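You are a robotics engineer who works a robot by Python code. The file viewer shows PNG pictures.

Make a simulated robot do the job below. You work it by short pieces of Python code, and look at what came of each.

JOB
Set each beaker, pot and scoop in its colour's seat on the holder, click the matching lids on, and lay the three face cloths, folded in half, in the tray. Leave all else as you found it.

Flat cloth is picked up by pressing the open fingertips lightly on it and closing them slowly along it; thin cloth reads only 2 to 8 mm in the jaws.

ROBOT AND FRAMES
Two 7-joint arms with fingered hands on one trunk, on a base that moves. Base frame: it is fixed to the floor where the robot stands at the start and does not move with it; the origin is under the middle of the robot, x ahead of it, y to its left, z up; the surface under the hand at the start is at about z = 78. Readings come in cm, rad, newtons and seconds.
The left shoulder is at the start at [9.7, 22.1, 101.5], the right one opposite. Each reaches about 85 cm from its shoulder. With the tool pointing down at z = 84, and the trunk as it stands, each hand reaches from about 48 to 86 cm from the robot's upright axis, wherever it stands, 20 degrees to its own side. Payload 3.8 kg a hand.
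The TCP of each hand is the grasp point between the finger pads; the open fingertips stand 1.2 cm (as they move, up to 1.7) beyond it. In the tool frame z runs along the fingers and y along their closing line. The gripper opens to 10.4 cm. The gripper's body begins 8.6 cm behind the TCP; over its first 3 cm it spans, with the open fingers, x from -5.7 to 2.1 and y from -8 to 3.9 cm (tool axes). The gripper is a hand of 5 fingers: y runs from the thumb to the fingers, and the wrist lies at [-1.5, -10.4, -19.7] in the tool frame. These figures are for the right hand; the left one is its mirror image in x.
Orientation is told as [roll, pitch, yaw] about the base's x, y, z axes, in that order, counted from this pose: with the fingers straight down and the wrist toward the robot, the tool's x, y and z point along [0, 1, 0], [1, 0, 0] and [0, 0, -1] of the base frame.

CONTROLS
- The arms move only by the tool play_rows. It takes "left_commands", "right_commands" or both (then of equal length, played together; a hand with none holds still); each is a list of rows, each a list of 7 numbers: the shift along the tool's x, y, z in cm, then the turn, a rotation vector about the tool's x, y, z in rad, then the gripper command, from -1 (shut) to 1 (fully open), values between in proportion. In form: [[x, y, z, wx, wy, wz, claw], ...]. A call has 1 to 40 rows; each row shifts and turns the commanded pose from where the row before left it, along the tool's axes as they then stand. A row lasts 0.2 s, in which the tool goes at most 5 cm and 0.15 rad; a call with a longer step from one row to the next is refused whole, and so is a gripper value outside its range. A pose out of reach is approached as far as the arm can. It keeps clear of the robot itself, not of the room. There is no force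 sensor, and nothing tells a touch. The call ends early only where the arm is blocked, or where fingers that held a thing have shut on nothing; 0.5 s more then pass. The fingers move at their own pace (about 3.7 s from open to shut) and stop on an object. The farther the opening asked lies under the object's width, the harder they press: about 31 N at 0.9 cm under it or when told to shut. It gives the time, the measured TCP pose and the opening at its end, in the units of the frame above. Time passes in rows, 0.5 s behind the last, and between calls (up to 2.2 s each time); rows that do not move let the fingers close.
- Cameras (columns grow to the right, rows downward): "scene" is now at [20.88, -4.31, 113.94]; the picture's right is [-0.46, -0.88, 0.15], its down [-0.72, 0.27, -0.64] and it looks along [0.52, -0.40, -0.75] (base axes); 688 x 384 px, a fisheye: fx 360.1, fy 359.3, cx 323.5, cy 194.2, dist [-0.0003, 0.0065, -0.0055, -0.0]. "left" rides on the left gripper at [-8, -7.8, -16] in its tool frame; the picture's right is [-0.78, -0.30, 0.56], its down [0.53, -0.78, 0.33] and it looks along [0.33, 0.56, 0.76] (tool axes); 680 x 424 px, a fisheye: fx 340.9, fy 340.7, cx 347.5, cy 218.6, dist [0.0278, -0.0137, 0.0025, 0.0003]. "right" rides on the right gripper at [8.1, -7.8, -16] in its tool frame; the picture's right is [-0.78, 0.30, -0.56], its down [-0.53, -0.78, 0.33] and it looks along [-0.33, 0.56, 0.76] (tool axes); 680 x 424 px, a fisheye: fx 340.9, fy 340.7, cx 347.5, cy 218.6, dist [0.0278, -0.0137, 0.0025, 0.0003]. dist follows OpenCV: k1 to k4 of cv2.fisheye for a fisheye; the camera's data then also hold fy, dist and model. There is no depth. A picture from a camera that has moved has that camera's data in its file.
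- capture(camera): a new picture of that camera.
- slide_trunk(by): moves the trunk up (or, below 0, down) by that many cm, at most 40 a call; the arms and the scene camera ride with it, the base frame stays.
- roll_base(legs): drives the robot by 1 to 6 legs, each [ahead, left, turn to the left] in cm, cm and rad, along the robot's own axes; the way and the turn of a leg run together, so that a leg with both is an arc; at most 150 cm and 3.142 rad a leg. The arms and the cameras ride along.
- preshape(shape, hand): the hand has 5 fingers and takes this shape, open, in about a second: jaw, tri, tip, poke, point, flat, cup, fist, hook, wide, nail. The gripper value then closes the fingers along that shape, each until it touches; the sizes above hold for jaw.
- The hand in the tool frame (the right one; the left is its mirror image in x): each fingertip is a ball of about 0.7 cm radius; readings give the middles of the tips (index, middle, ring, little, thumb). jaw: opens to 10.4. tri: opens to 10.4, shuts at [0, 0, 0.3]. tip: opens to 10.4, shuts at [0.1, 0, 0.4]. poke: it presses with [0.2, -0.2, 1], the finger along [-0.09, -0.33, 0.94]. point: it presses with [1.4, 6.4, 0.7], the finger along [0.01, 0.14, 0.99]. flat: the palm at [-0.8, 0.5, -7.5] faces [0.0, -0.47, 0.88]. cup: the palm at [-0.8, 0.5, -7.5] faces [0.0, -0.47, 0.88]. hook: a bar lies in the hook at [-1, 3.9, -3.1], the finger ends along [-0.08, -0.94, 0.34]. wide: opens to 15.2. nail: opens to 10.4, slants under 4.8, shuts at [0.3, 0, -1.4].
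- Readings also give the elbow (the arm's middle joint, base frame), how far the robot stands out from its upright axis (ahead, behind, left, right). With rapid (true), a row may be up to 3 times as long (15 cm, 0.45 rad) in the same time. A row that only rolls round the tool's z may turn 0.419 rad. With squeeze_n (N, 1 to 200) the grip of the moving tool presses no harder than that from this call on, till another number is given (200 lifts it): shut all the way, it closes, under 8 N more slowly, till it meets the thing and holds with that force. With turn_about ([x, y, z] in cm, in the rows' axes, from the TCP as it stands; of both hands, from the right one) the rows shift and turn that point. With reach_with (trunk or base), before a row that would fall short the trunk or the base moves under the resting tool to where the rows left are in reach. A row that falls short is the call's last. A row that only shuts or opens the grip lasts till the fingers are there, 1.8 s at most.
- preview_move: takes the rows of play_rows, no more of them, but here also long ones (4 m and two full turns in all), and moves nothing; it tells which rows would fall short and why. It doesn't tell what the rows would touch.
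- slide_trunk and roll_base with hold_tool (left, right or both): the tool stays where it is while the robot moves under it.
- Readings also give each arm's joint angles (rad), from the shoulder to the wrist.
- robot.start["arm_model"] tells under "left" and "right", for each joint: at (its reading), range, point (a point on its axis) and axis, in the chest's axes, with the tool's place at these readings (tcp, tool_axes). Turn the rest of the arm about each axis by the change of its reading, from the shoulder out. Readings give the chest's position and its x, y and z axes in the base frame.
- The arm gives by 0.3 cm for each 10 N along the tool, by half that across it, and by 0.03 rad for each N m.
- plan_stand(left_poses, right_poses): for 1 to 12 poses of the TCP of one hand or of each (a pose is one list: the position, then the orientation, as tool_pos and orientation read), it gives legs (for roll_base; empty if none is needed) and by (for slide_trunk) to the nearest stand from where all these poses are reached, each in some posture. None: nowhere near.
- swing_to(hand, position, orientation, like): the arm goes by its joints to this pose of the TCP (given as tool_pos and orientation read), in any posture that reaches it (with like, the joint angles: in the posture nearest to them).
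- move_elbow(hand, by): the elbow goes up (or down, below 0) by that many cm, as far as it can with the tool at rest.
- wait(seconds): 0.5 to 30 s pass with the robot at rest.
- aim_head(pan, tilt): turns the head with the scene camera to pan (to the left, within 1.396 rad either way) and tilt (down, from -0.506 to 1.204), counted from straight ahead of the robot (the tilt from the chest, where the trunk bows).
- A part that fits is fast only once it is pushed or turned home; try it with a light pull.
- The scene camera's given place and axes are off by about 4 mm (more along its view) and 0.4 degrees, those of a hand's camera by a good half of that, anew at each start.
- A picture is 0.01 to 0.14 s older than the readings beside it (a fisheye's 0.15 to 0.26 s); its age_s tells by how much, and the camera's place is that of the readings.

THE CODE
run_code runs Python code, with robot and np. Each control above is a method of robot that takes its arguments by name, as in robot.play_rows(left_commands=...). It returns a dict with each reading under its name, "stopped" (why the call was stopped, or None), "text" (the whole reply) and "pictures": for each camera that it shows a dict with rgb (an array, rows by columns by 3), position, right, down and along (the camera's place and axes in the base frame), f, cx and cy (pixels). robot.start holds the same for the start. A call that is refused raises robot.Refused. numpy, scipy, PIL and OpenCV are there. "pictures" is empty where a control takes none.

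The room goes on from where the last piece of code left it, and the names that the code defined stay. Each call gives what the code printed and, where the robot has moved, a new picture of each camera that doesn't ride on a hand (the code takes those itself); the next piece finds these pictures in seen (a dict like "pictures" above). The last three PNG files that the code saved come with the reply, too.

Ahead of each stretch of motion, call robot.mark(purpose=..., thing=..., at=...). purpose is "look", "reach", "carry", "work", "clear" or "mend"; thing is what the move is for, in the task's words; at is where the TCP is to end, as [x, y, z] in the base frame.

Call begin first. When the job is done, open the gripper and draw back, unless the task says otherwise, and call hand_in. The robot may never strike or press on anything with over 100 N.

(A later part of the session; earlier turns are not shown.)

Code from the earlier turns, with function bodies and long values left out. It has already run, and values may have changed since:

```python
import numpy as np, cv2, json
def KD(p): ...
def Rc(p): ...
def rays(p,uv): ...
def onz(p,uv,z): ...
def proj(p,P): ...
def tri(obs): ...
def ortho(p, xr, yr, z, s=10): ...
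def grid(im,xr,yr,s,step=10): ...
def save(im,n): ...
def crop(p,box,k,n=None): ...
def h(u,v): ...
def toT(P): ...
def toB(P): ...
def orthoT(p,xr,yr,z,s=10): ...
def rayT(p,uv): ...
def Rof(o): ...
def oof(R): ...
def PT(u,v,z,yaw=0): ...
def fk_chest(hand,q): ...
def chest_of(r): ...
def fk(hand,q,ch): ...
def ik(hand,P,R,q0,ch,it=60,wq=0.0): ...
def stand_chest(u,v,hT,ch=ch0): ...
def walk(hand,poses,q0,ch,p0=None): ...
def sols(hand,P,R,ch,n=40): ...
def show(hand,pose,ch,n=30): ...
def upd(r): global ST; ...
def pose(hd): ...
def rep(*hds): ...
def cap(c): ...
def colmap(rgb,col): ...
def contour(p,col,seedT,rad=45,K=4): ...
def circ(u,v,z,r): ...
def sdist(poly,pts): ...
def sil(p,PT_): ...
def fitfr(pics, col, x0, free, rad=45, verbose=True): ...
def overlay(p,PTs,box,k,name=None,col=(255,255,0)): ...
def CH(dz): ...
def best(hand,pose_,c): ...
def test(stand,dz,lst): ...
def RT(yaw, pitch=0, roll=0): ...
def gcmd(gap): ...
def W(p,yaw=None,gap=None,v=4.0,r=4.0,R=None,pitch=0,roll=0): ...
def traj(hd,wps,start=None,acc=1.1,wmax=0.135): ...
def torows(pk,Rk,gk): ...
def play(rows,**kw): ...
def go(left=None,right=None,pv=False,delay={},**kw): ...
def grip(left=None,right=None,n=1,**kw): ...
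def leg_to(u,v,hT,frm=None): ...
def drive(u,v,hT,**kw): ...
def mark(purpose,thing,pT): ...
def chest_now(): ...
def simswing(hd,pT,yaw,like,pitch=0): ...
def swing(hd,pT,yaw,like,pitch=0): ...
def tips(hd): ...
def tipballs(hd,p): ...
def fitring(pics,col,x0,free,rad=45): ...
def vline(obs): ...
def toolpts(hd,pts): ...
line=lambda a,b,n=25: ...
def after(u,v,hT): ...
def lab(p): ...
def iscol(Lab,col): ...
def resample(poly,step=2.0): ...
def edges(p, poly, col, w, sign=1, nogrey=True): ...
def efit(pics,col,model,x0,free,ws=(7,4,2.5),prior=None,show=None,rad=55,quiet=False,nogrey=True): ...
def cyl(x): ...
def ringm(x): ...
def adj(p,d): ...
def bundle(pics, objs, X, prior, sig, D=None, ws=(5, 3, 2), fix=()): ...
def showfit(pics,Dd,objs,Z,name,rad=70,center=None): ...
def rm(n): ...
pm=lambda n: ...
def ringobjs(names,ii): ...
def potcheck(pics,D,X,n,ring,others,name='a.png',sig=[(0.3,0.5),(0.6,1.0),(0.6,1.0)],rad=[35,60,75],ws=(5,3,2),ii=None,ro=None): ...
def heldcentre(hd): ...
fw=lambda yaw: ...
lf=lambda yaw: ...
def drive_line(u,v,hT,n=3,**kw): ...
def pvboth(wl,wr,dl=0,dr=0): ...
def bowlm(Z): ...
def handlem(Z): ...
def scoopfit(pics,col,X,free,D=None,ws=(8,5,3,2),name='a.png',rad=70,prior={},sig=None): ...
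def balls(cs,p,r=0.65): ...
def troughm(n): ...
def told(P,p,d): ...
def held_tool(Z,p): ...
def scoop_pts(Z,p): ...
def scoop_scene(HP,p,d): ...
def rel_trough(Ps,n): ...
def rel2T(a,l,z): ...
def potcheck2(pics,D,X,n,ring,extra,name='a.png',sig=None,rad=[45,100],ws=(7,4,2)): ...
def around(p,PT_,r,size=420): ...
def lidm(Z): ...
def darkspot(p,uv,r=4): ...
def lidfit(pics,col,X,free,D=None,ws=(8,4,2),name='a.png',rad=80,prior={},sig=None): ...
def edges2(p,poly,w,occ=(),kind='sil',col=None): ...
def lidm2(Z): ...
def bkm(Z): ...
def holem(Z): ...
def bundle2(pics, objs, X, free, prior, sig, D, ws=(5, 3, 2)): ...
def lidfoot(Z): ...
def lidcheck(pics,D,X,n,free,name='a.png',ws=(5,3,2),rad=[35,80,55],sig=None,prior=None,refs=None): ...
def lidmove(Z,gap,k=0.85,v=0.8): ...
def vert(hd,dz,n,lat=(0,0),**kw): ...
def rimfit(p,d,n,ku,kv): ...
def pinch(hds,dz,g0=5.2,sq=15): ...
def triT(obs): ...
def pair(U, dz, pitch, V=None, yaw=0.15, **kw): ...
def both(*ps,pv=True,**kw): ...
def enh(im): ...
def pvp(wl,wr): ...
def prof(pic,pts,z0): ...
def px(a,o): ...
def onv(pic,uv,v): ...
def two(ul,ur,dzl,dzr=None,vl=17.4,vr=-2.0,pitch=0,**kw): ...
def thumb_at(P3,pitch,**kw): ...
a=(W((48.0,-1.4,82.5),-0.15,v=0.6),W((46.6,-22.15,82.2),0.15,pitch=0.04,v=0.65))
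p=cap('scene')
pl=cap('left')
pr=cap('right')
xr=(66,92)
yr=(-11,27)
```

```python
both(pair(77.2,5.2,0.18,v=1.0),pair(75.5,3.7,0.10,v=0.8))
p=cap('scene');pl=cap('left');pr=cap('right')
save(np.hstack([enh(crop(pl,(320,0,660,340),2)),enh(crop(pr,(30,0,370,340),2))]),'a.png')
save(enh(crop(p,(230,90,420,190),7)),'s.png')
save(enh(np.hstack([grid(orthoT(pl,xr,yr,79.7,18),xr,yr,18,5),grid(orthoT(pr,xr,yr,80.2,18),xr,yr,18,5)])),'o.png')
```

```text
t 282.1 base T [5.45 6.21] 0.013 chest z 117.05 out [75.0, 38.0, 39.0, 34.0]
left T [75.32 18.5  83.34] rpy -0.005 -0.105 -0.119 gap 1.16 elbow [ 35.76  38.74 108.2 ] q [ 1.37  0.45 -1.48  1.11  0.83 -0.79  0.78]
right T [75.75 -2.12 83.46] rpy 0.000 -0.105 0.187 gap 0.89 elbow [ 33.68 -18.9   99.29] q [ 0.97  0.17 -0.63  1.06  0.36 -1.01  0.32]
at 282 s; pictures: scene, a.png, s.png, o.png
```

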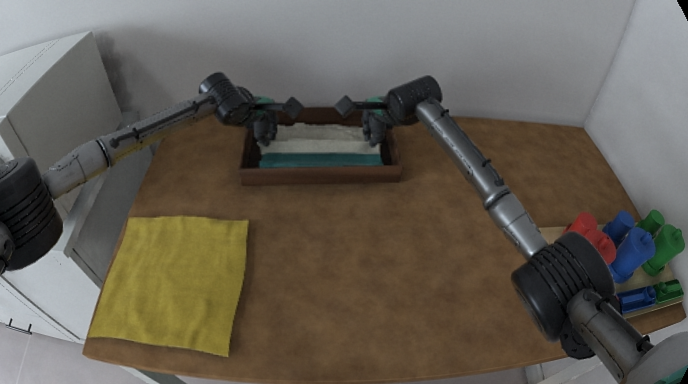

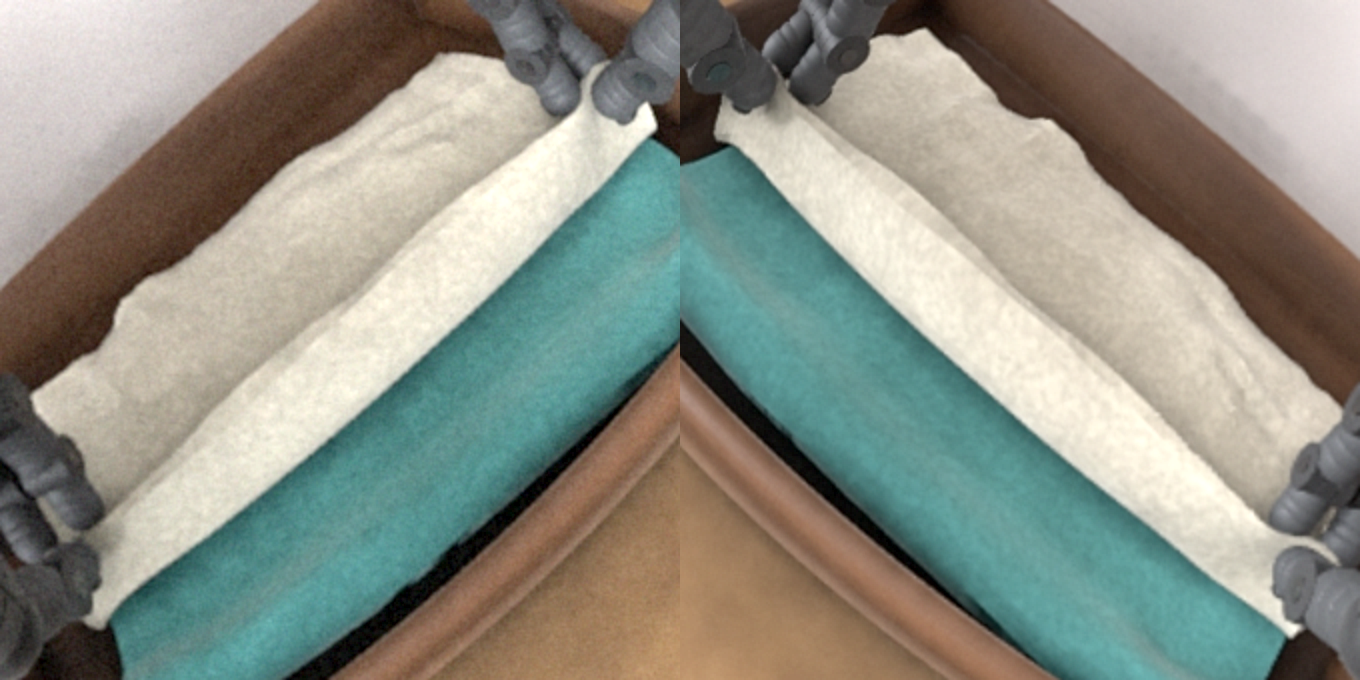

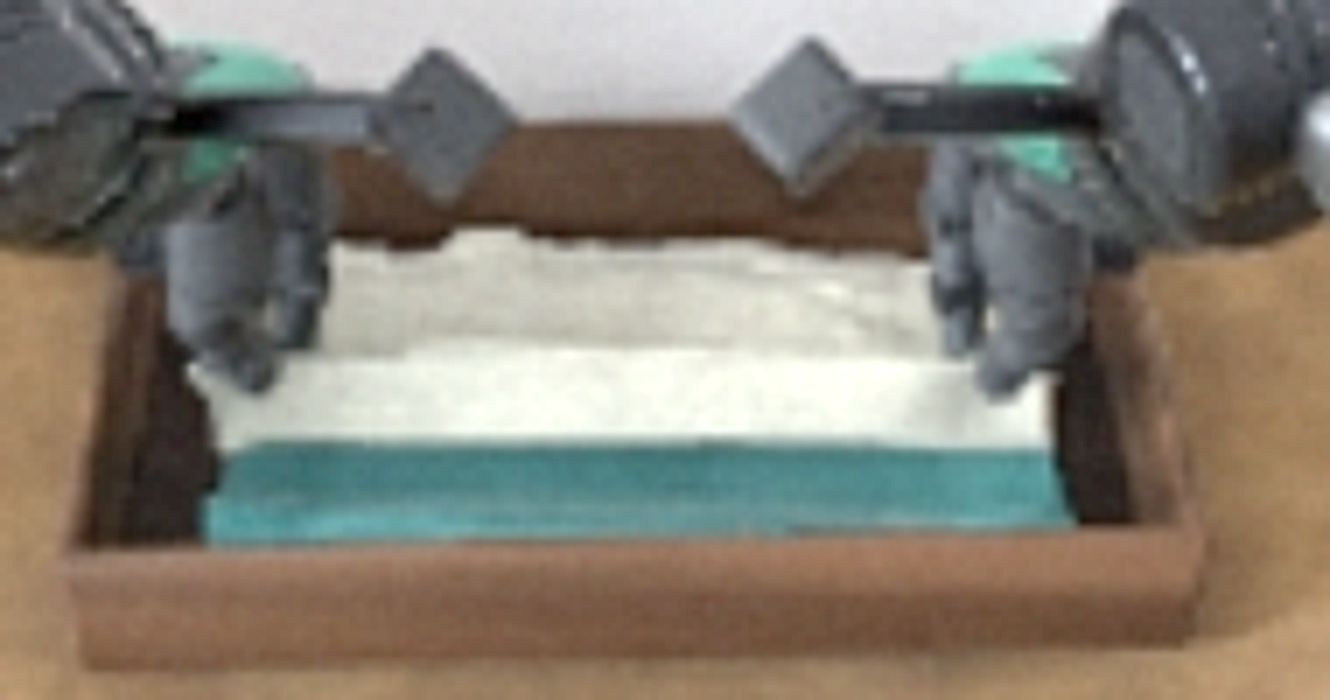

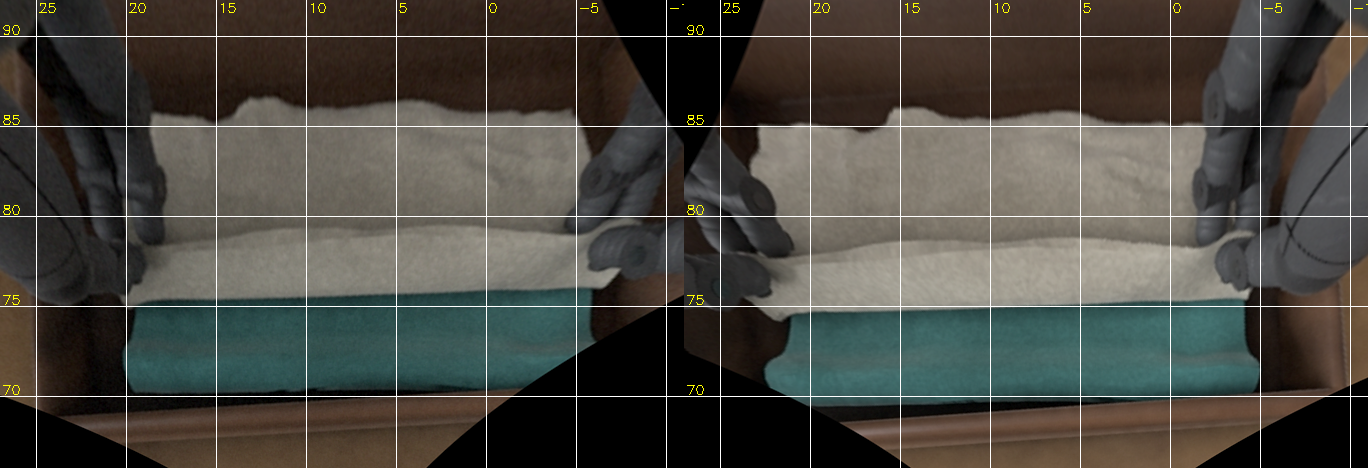

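```python
both(pair(75.0,3.1,0.08,v=0.5))
mark('clear','white face cloth',(71.5,7.7,88))
grip(left=2.6,right=2.6)
both(pair(74.0,6.0,0.08,v=1.2,gap=2.6),pair(71.5,8.3,0.05,v=1.6,gap=3.0))
p=cap('scene');pl=cap('left');pr=cap('right')
save(np.hstack([enh(crop(pl,(320,0,660,340),2)),enh(crop(pr,(30,0,370,340),2))]),'a.png')
save(enh(np.hstack([grid(orthoT(pl,xr,yr,79.9,18),xr,yr,18,5),grid(orthoT(pr,xr,yr,80.4,18),xr,yr,18,5)])),'o.png')
save(grid(orthoT(p,(28,64),(14,52),78.3,22),(28,64),(14,52),22,5),'s.png')
```

```text
t 283.0 base T [5.45 6.21] 0.013 chest z 117.05 out [75.0, 38.0, 39.0, 34.0]
left T [74.76 18.47 82.76] rpy 0.007 -0.078 -0.110 gap 1.16 elbow [ 35.76  38.53 108.1 ] q [ 1.37  0.45 -1.48  1.11  0.83 -0.81  0.79]
right T [75.24 -2.2  82.97] rpy 0.002 -0.078 0.189 gap 0.89 elbow [ 33.58 -18.96  99.22] q [ 0.97  0.17 -0.63  1.06  0.37 -1.03  0.31]
t 285.8 base T [5.45 6.21] 0.013 chest z 117.05 out [72.0, 38.0, 43.0, 35.0]
left T [71.28 18.32 87.88] rpy 0.000 -0.051 -0.113 gap 2.97 elbow [ 34.79  41.96 109.9 ] q [ 1.42  0.57 -1.44  1.37  0.85 -0.98  0.83]
right T [71.7  -2.35 88.01] rpy -0.004 -0.050 0.185 gap 3.14 elbow [ 32.74 -20.89  98.6 ] q [ 0.93  0.24 -0.61  1.34  0.38 -1.26  0.36]
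at 286 s; pictures: scene, a.png, o.png, s.png
```

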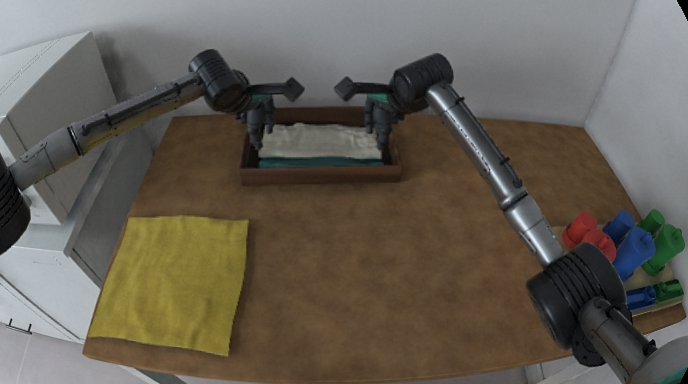

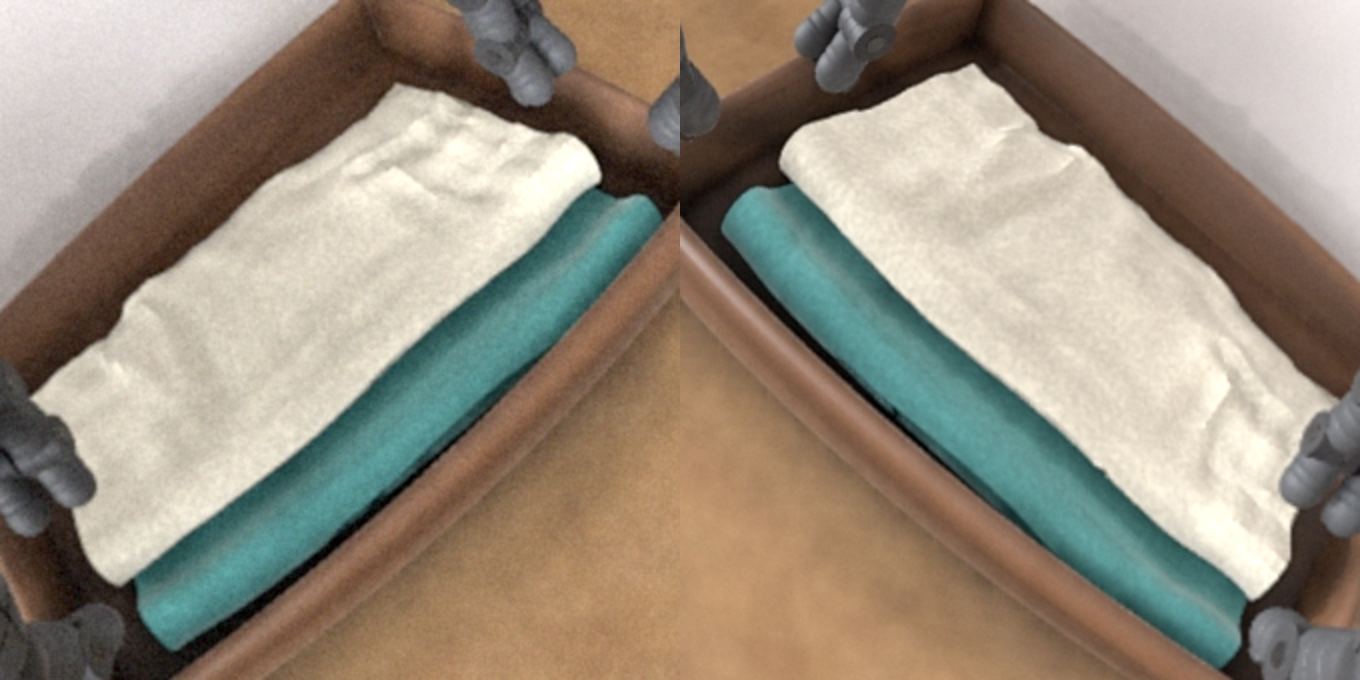

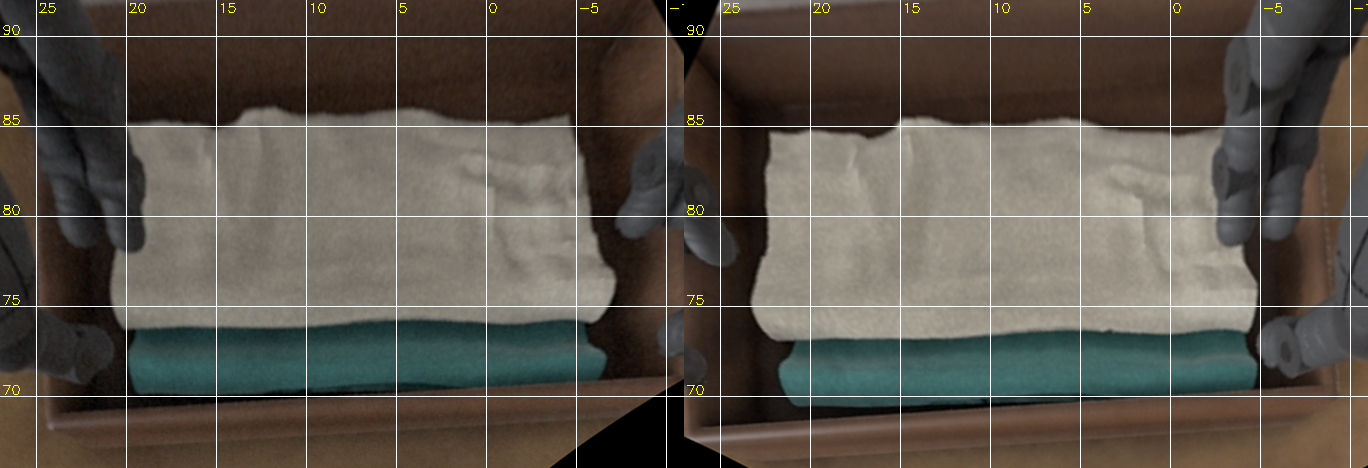

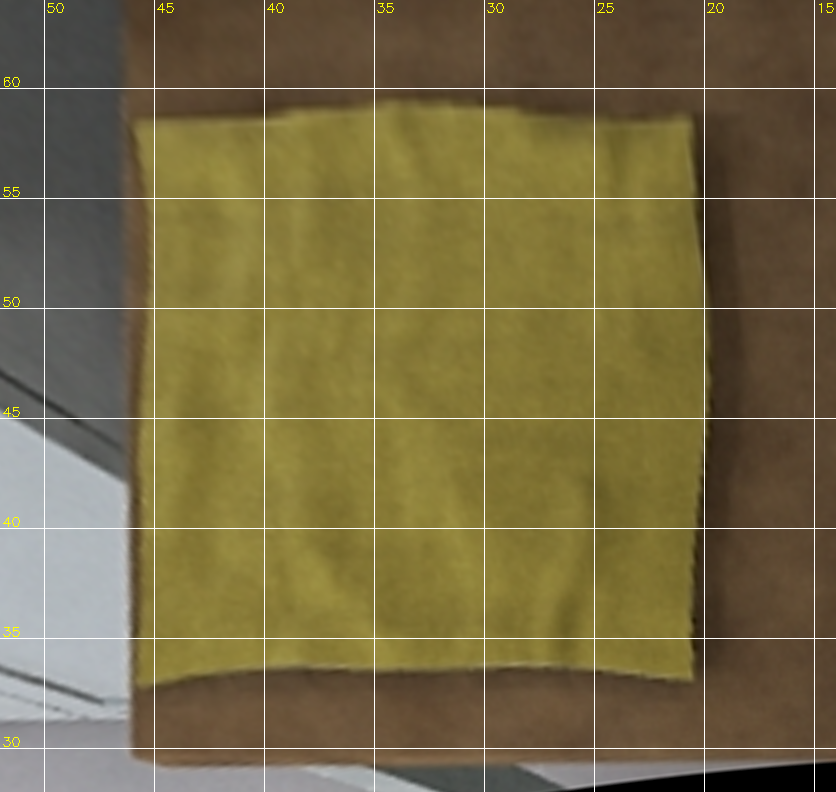

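```python
def avg(c,n=4):
    q=dict(cap(c));q['rgb']=np.mean([q['rgb'].astype(float)]+[cap(c)['rgb'].astype(float) for i in range(n-1)],0).astype(np.uint8);return q
def con(im,lo=20,hi=99.8):
    g=im.astype(float);a,b=np.percentile(g,lo),np.percentile(g,hi);return np.clip((g-a)/(b-a)*255,0,255).astype(np.uint8)
pl=avg('left');pr=avg('right')
save(con(crop(pl,(440,20,640,150),7),35),'a.png');save(con(crop(pr,(220,110,370,310),6),35),'b.png');save(con(crop(pr,(70,20,270,150),7),35),'c.png')
```

```text
at 286 s; pictures: a.png, b.png, c.png
```

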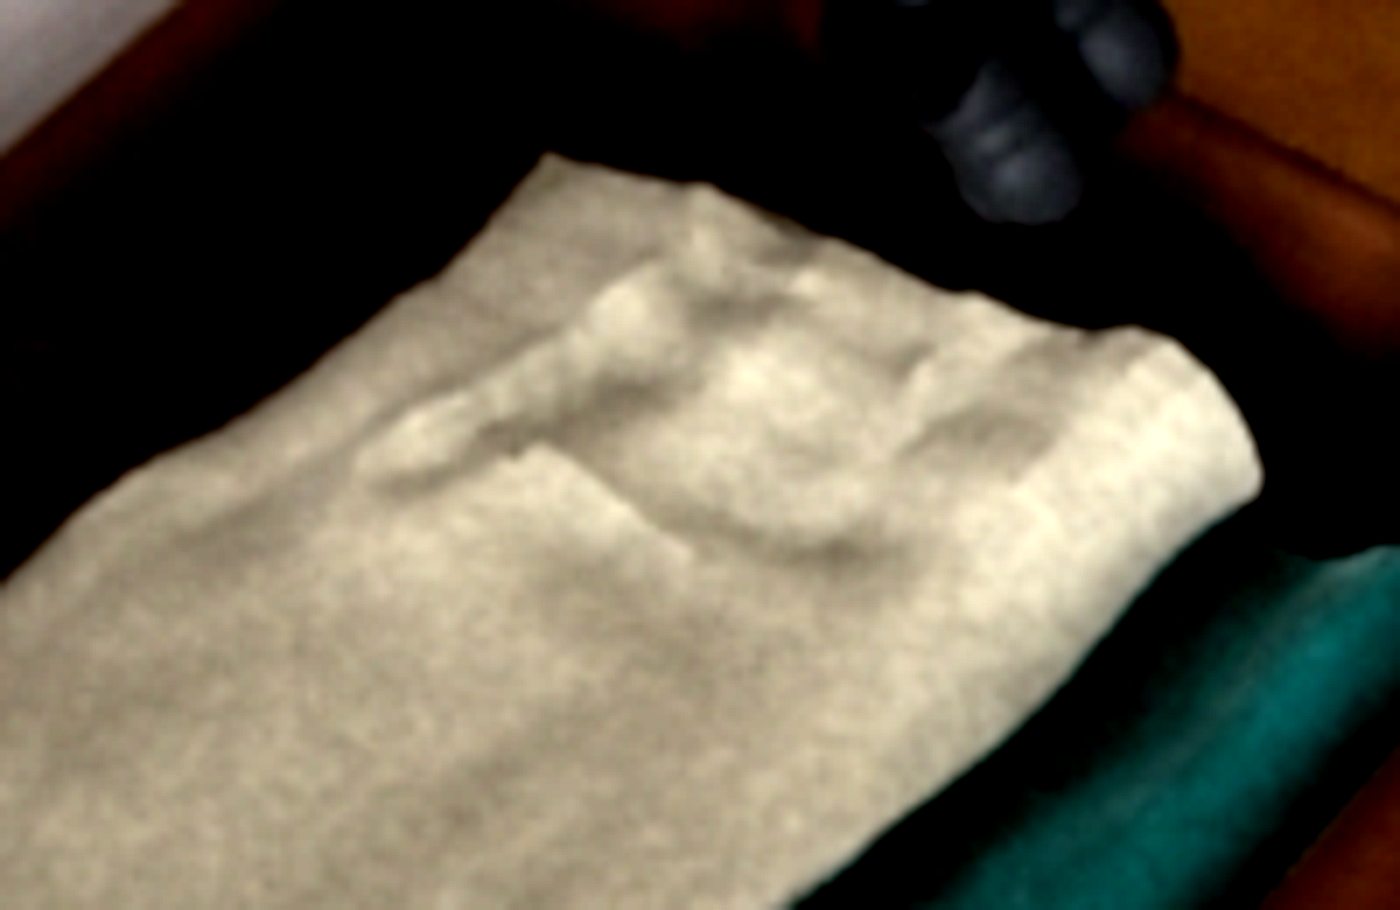

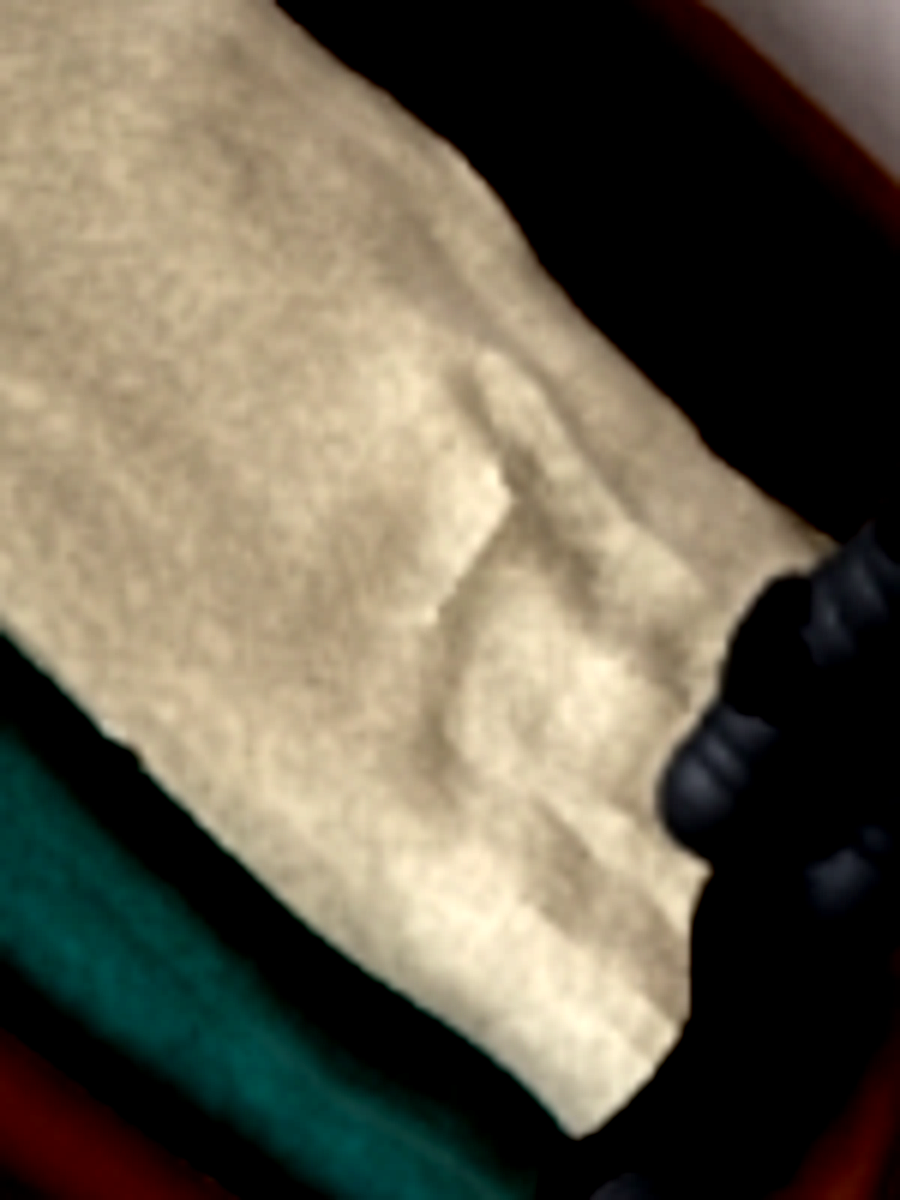

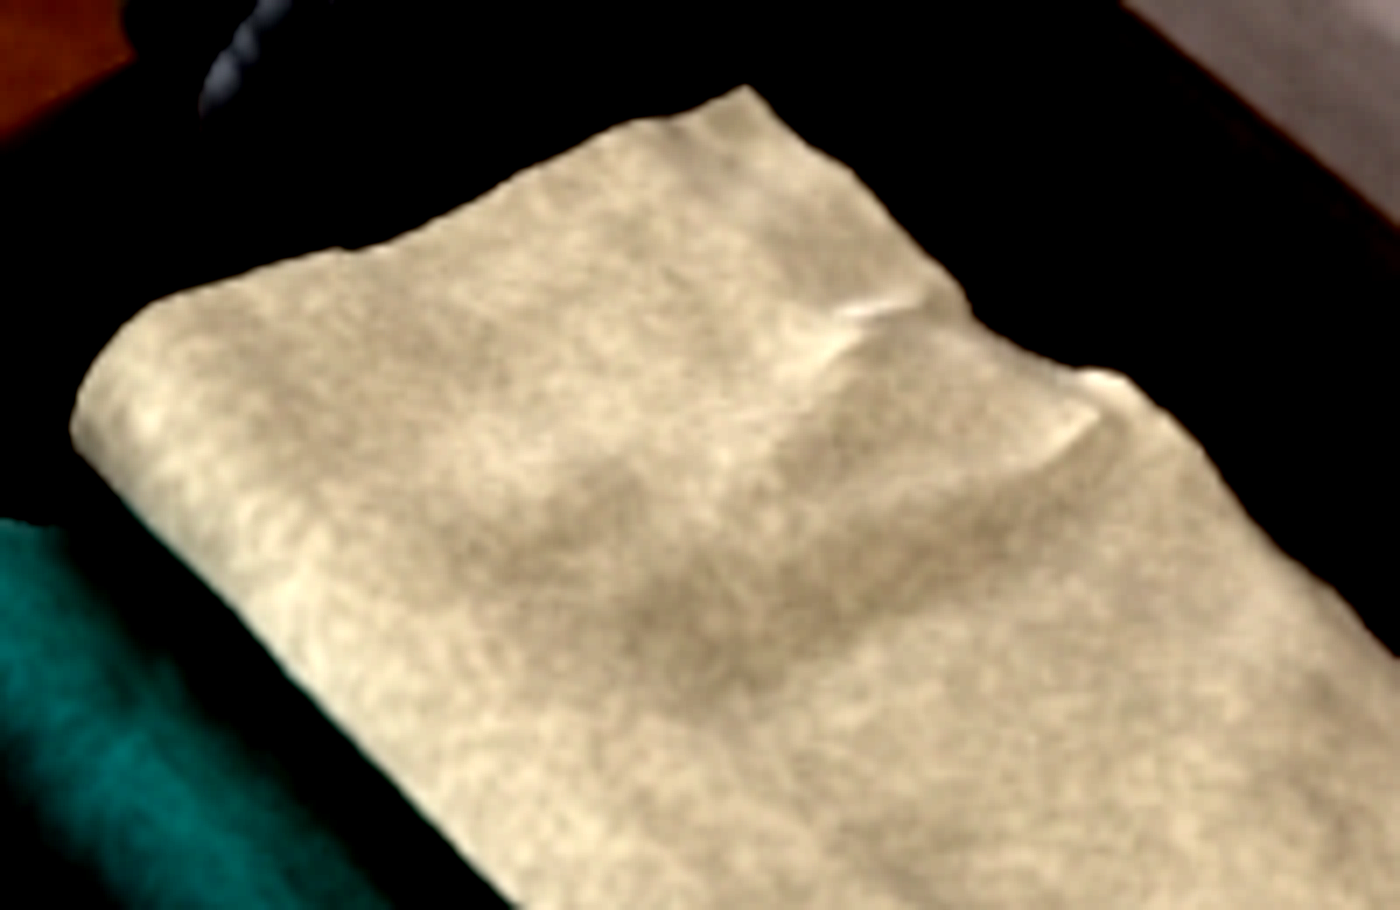

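```python
mark('reach','yellow face cloth',(47.2,32.5,79.8))
ok=both((W((47.3,42.6,83.3),-0.15,5.2,pitch=0.0,v=3.5),W((47.0,22.4,83.3),0.15,5.2,pitch=0.0,v=3.5)))
p=cap('scene');pl=cap('left');pr=cap('right')
xr=(29,64);yr=(16,50)
save(np.hstack([grid(orthoT(pl,xr,yr,78.7,18),xr,yr,18,5),grid(orthoT(pr,xr,yr,79.2,18),xr,yr,18,5)]),'o.png')
save(np.hstack([pl['rgb'],pr['rgb']]),'h.png');print(tips('left'),tips('right'))
```

```text
t 288.9 base T [5.46 6.2 ] 0.013 chest z 117.02 out [49.0, 38.0, 58.0, 34.0]
left T [47.28 42.63 83.47] rpy 0.002 -0.002 -0.152 gap 5.05 elbow [  9.61  57.73 116.6 ] q [ 1.19  1.66 -1.52  2.14  0.96 -0.59  0.62]
right T [47.06 22.49 83.44] rpy 0.002 0.000 0.152 gap 5.05 elbow [ 29.05 -11.35  94.49] q [ 0.79 -0.05 -1.2   1.66  0.04 -1.64  1.09]
[[50.35 41.22 83.1 ]
 [50.67 42.99 83.09]
 [46.9  45.21 89.05]
 [47.01 46.3  89.72]
 [43.98 43.19 83.07]] [[50.17 23.9  83.03]
 [50.44 22.14 83.03]
 [46.69 19.88 88.95]
 [46.75 18.74 89.64]
 [43.69 22.02 83.18]]
at 289 s; pictures: scene, o.png, h.png
```

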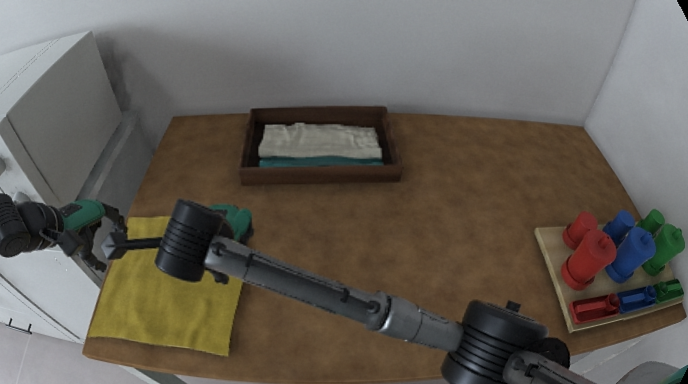

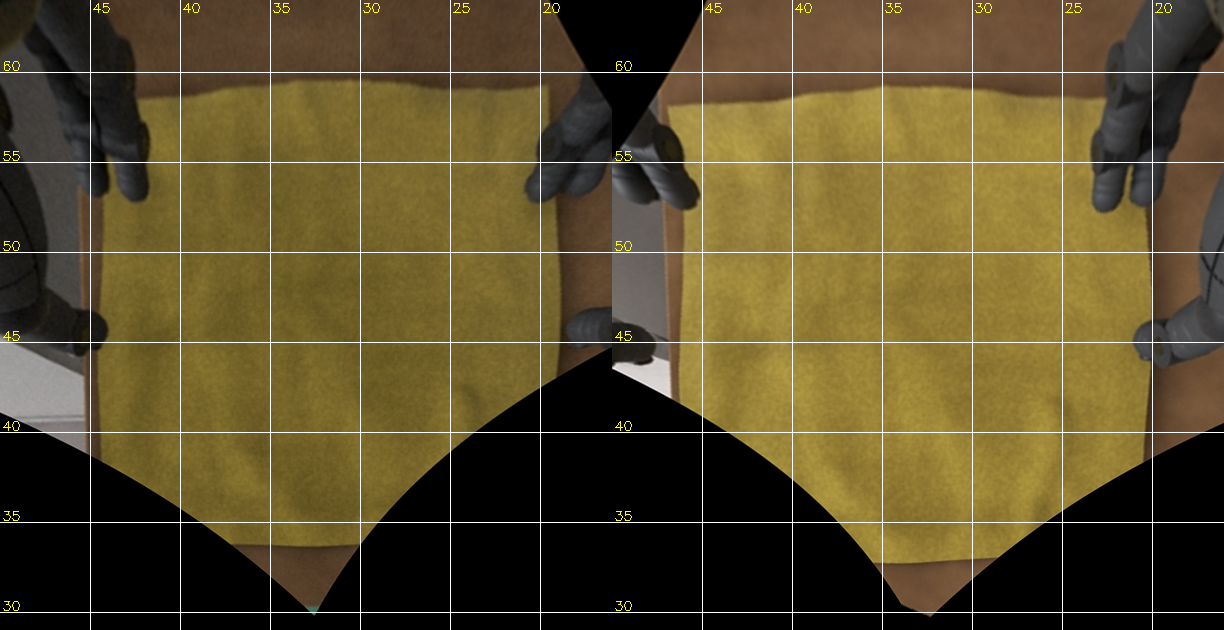

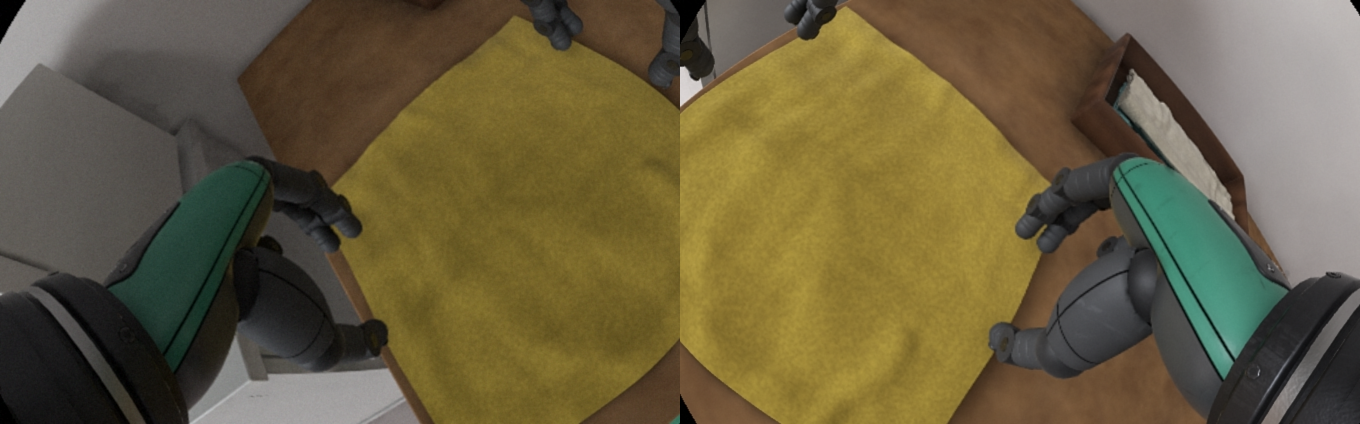

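```python
both((W((46.8,42.2,80.8),-0.15,5.2,v=1.2),W((46.35,22.4,81.2),0.15,5.2,v=1.0)),(W((46.8,42.2,79.75),-0.15,5.2,v=0.4),W((46.35,22.4,80.2),0.15,5.2,v=0.4)))
print(tips('left'),tips('right'))
pl=cap('left');pr=cap('right')
save(np.hstack([enh(crop(pl,(280,190,450,370),4)),enh(crop(pr,(230,190,400,370),4))]),'a.png')
save(np.hstack([enh(crop(pl,(500,0,680,120),4)),enh(crop(pr,(0,0,180,120),4))]),'b.png')
```

```text
t 291.2 base T [5.45 6.21] 0.013 chest z 117.04 out [49.0, 38.0, 58.0, 34.0]
left T [46.75 42.24 79.78] rpy 0.003 0.005 -0.150 gap 5.21 elbow [ 10.86  57.63 115.6 ] q [ 1.14  1.61 -1.57  2.1   0.81 -0.53  0.74]
right T [46.34 22.44 80.26] rpy 0.001 -0.002 0.145 gap 5.12 elbow [ 29.05 -12.25  94.4 ] q [ 0.8  -0.02 -1.28  1.63  0.05 -1.58  1.18]
[[49.82 40.84 79.39]
 [50.04 42.52 79.42]
 [46.39 44.81 85.37]
 [46.51 45.9  86.03]
 [43.39 42.74 79.47]] [[49.46 23.83 79.86]
 [49.64 22.09 79.99]
 [45.94 19.84 85.78]
 [45.99 18.7  86.46]
 [42.97 21.99 79.99]]
at 291 s; pictures: scene, a.png, b.png
```

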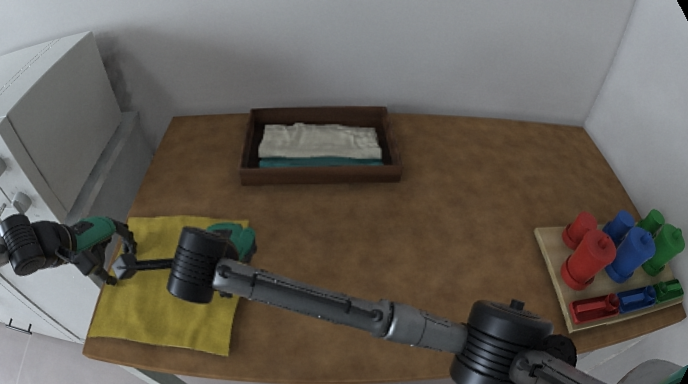

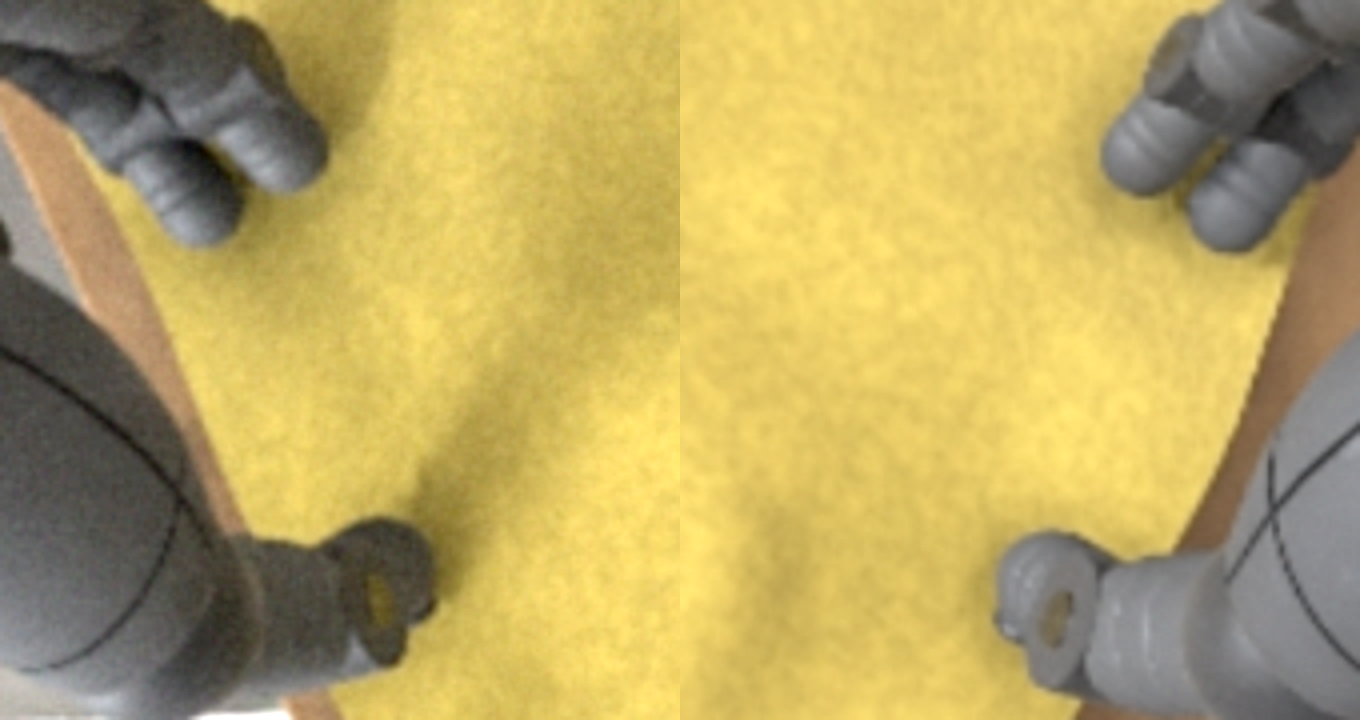

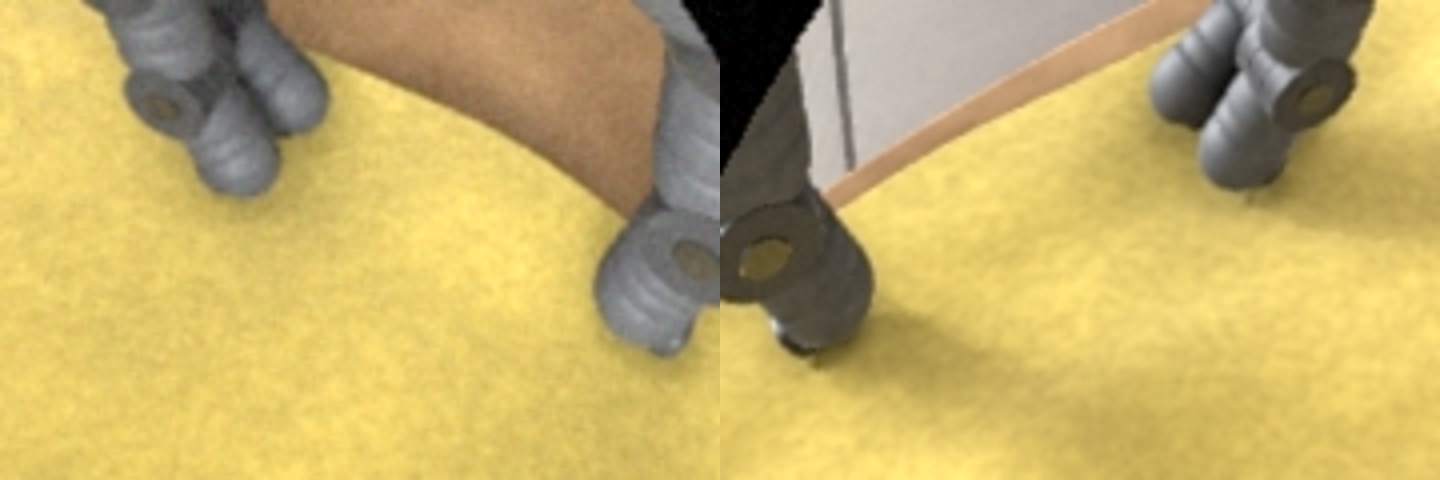

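```python
def hgt(tipL,edgeL,tipR,edgeR,zl=78.75,zr=79.65):
    out=[]
    for pic,t,e,z in ((pl,tipL,edgeL,zl),(pr,tipR,edgeR,zr)):
        c=toT(np.array(pic['position']));A=toT(onz(pic,t,z));E=np.array([toT(onz(pic,q,z)) for q in e])
        ve=np.interp(A[0],E[np.argsort(E[:,0]),0],E[np.argsort(E[:,0]),1])
        out.append((A[1]-ve,(c[1]-A[1])/(c[2]-z),A.round(2),ve.round(2)))
    hh=(out[0][0]-out[1][0])/(out[1][1]-out[0][1]);print(out,'height of tip centre',round(hh,2))
bl=lambda a,b:(500+a/4,b/4);ar=lambda a,b:(230+(a-680)/4,190+b/4)
hgt(bl(237,153),[bl(310,48),bl(450,108),bl(560,165),bl(628,218)],ar(1146,152),[ar(1318,180),ar(1285,280),ar(1225,450),ar(1175,552)])
al=lambda a,b:(280+a/4,190+b/4);br=lambda a,b:((a-720)/4,b/4)
hgt(al(287,150),[al(70,135),al(150,290),al(210,440),al(250,530)],br(1240,147),[br(1190,10),br(1050,78),br(930,145),br(840,210)])
```

```text
[(np.float64(3.0779503433671636), np.float64(0.7693144609386506), array([50.65, 22.26, 78.75]), np.float64(19.18)), (np.float64(3.1757221757690353), np.float64(0.34095652907665513), array([49.84, 23.6 , 79.65]), np.float64(20.42))] height of tip centre 0.23
[(np.float64(-3.3171573533490317), np.float64(-0.33162442982951046), array([50.41, 40.96, 78.75]), np.float64(44.27)), (np.float64(-3.537990445270097), np.float64(-0.8022310778074225), array([49.84, 42.49, 79.65]), np.float64(46.02))] height of tip centre -0.47
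at 291 s; pictures: none, as the robot has not moved
```

```python
pinch(['left','right'],{'left':0.12,'right':0.28},g0=5.2)
p=cap('scene');pl=cap('left');pr=cap('right')
save(np.hstack([grid(orthoT(pl,xr,yr,78.75,13),xr,yr,13,5),grid(orthoT(pr,xr,yr,79.65,13),xr,yr,13,5),grid(orthoT(p,xr,yr,78.3,13),xr,yr,13,5)]),'o.png')
save(np.hstack([pl['rgb'],pr['rgb']]),'h.png')
save(np.hstack([enh(crop(pl,(500,0,680,120),4)),enh(crop(pr,(0,0,180,120),4))]),'b.png')
```

```text
t 295.7 base T [5.46 6.2 ] 0.013 chest z 117.03 out [47.0, 38.0, 58.0, 34.0]
left T [46.77 42.12 79.68] rpy 0.002 0.005 -0.150 gap 1.25 elbow [ 10.86  57.63 115.6 ] q [ 1.14  1.61 -1.57  2.1   0.81 -0.53  0.74]
right T [46.52 22.43 80.08] rpy 0.005 -0.005 0.145 gap 1.42 elbow [ 29.1  -12.34  94.42] q [ 0.8  -0.02 -1.28  1.63  0.05 -1.57  1.18]
[[-0.77, 1.29, 0.27], [0.91, 1.12, 0.24], [2.6, -0.41, -6.57], [3.68, -0.55, -7.05], [-0.1, -0.52, -0.06]]
[[0.93, 1.38, 0.34], [-0.95, 1.19, 0.27], [-2.56, -0.59, -6.46], [-3.72, -0.54, -7.02], [0.16, -0.57, -0.02]]
at 296 s; pictures: scene, o.png, h.png, b.png
```

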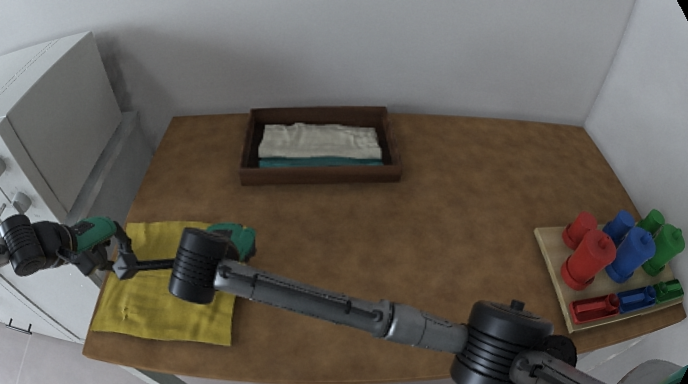

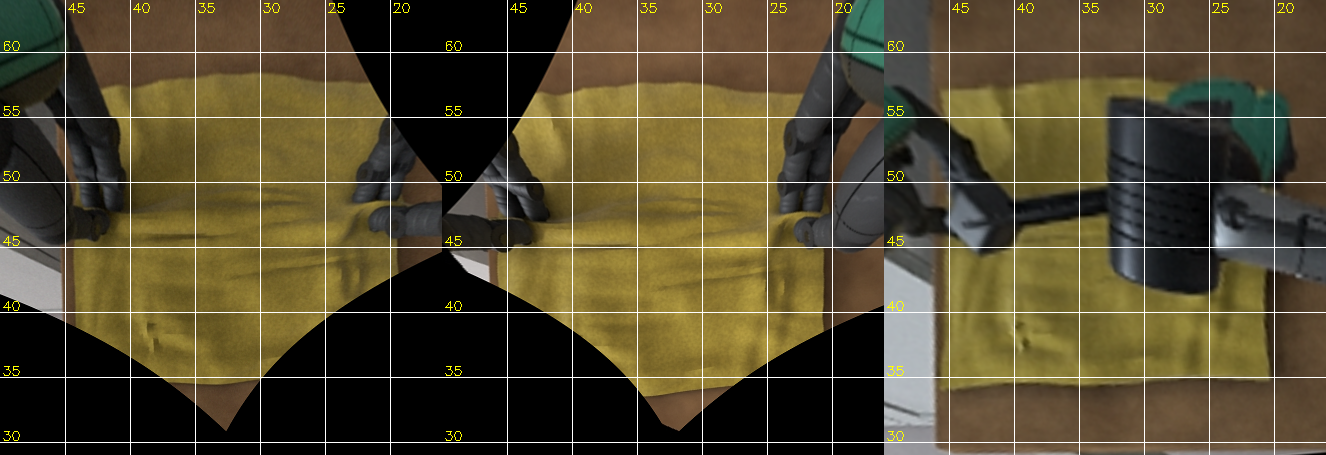

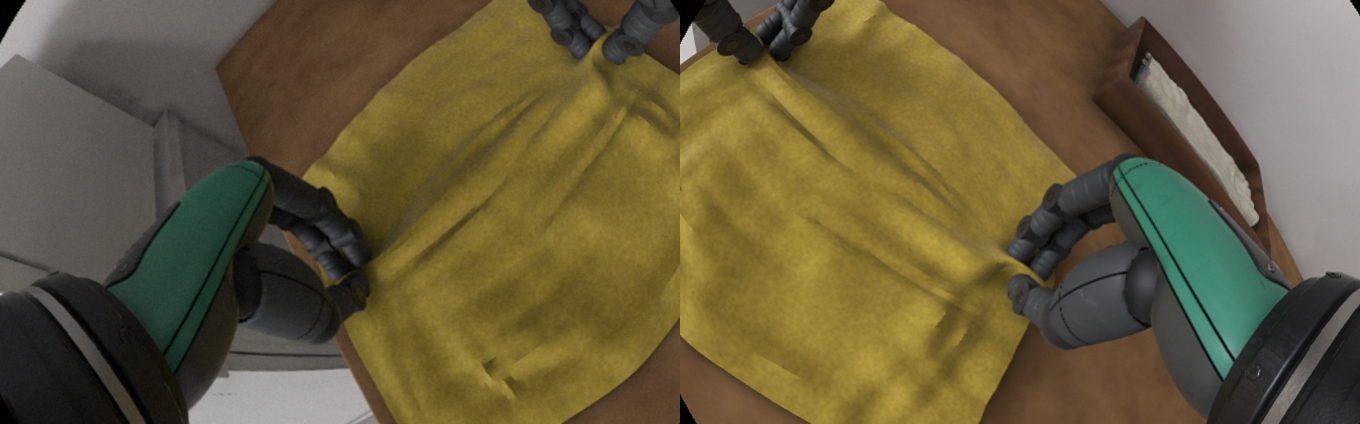

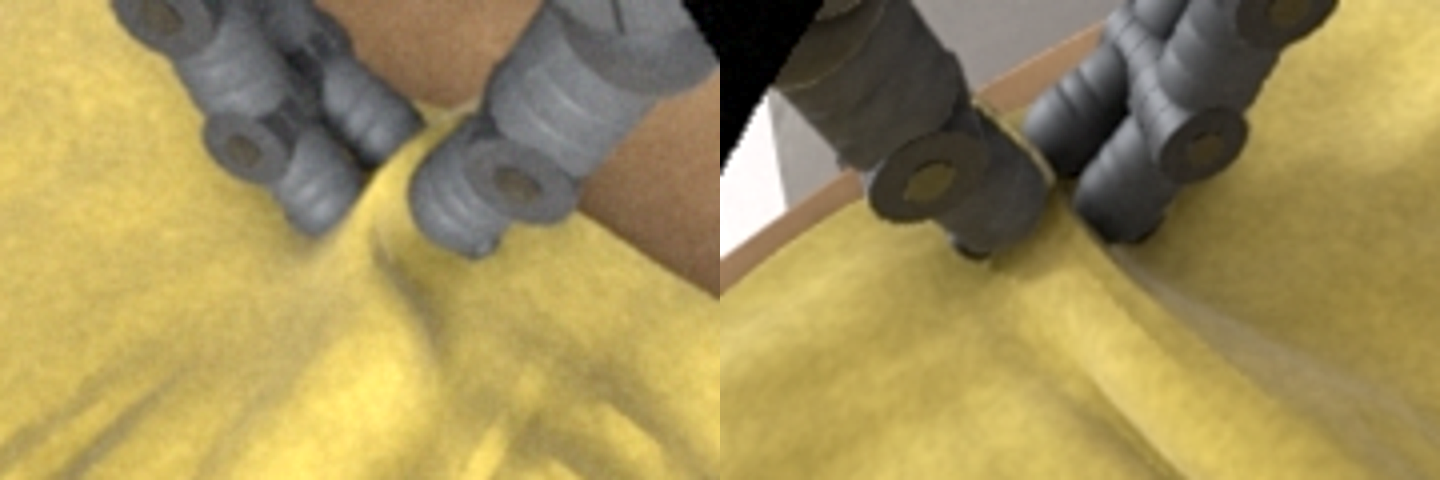

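```python
HALF=(9.85,-9.9)
mark('carry','yellow face cloth',(82.5,8.0,97))
a=(W((46.8,42.2,82.5),-0.15,v=0.6),W((46.45,22.4,82.8),0.15,v=0.6))
ok=both(a,pair(48.5,10,0.15,V=31.8,v=2.0),pair(55,18,0.28,V=27,v=2.6),pair(70,19.3,0.36,V=14,v=3.2),pair(80,18.6,0.42,v=2.4),pair(82.6,16.3,0.42,v=1.2))
p=cap('scene');pl=cap('left');pr=cap('right')
save(crop(p,(200,20,460,200),5),'s.png')
save(np.hstack([pl['rgb'],pr['rgb']]),'h.png')
```

```text
t 302.4 base T [5.45 6.21] 0.013 chest z 117.0 out [81.0, 38.0, 39.0, 36.0]
left T [82.44 17.99 95.97] rpy 0.000 -0.421 -0.113 gap 0.79 elbow [ 36.74  38.09 110.91] q [ 1.47  0.43 -1.38  1.08  0.61 -0.69  0.87]
right T [82.81 -1.76 95.77] rpy -0.009 -0.414 0.192 gap 0.73 elbow [ 36.63 -20.93 105.  ] q [ 1.21  0.26 -0.84  1.03  0.43 -0.79  0.48]
at 303 s; pictures: scene, s.png, h.png
```

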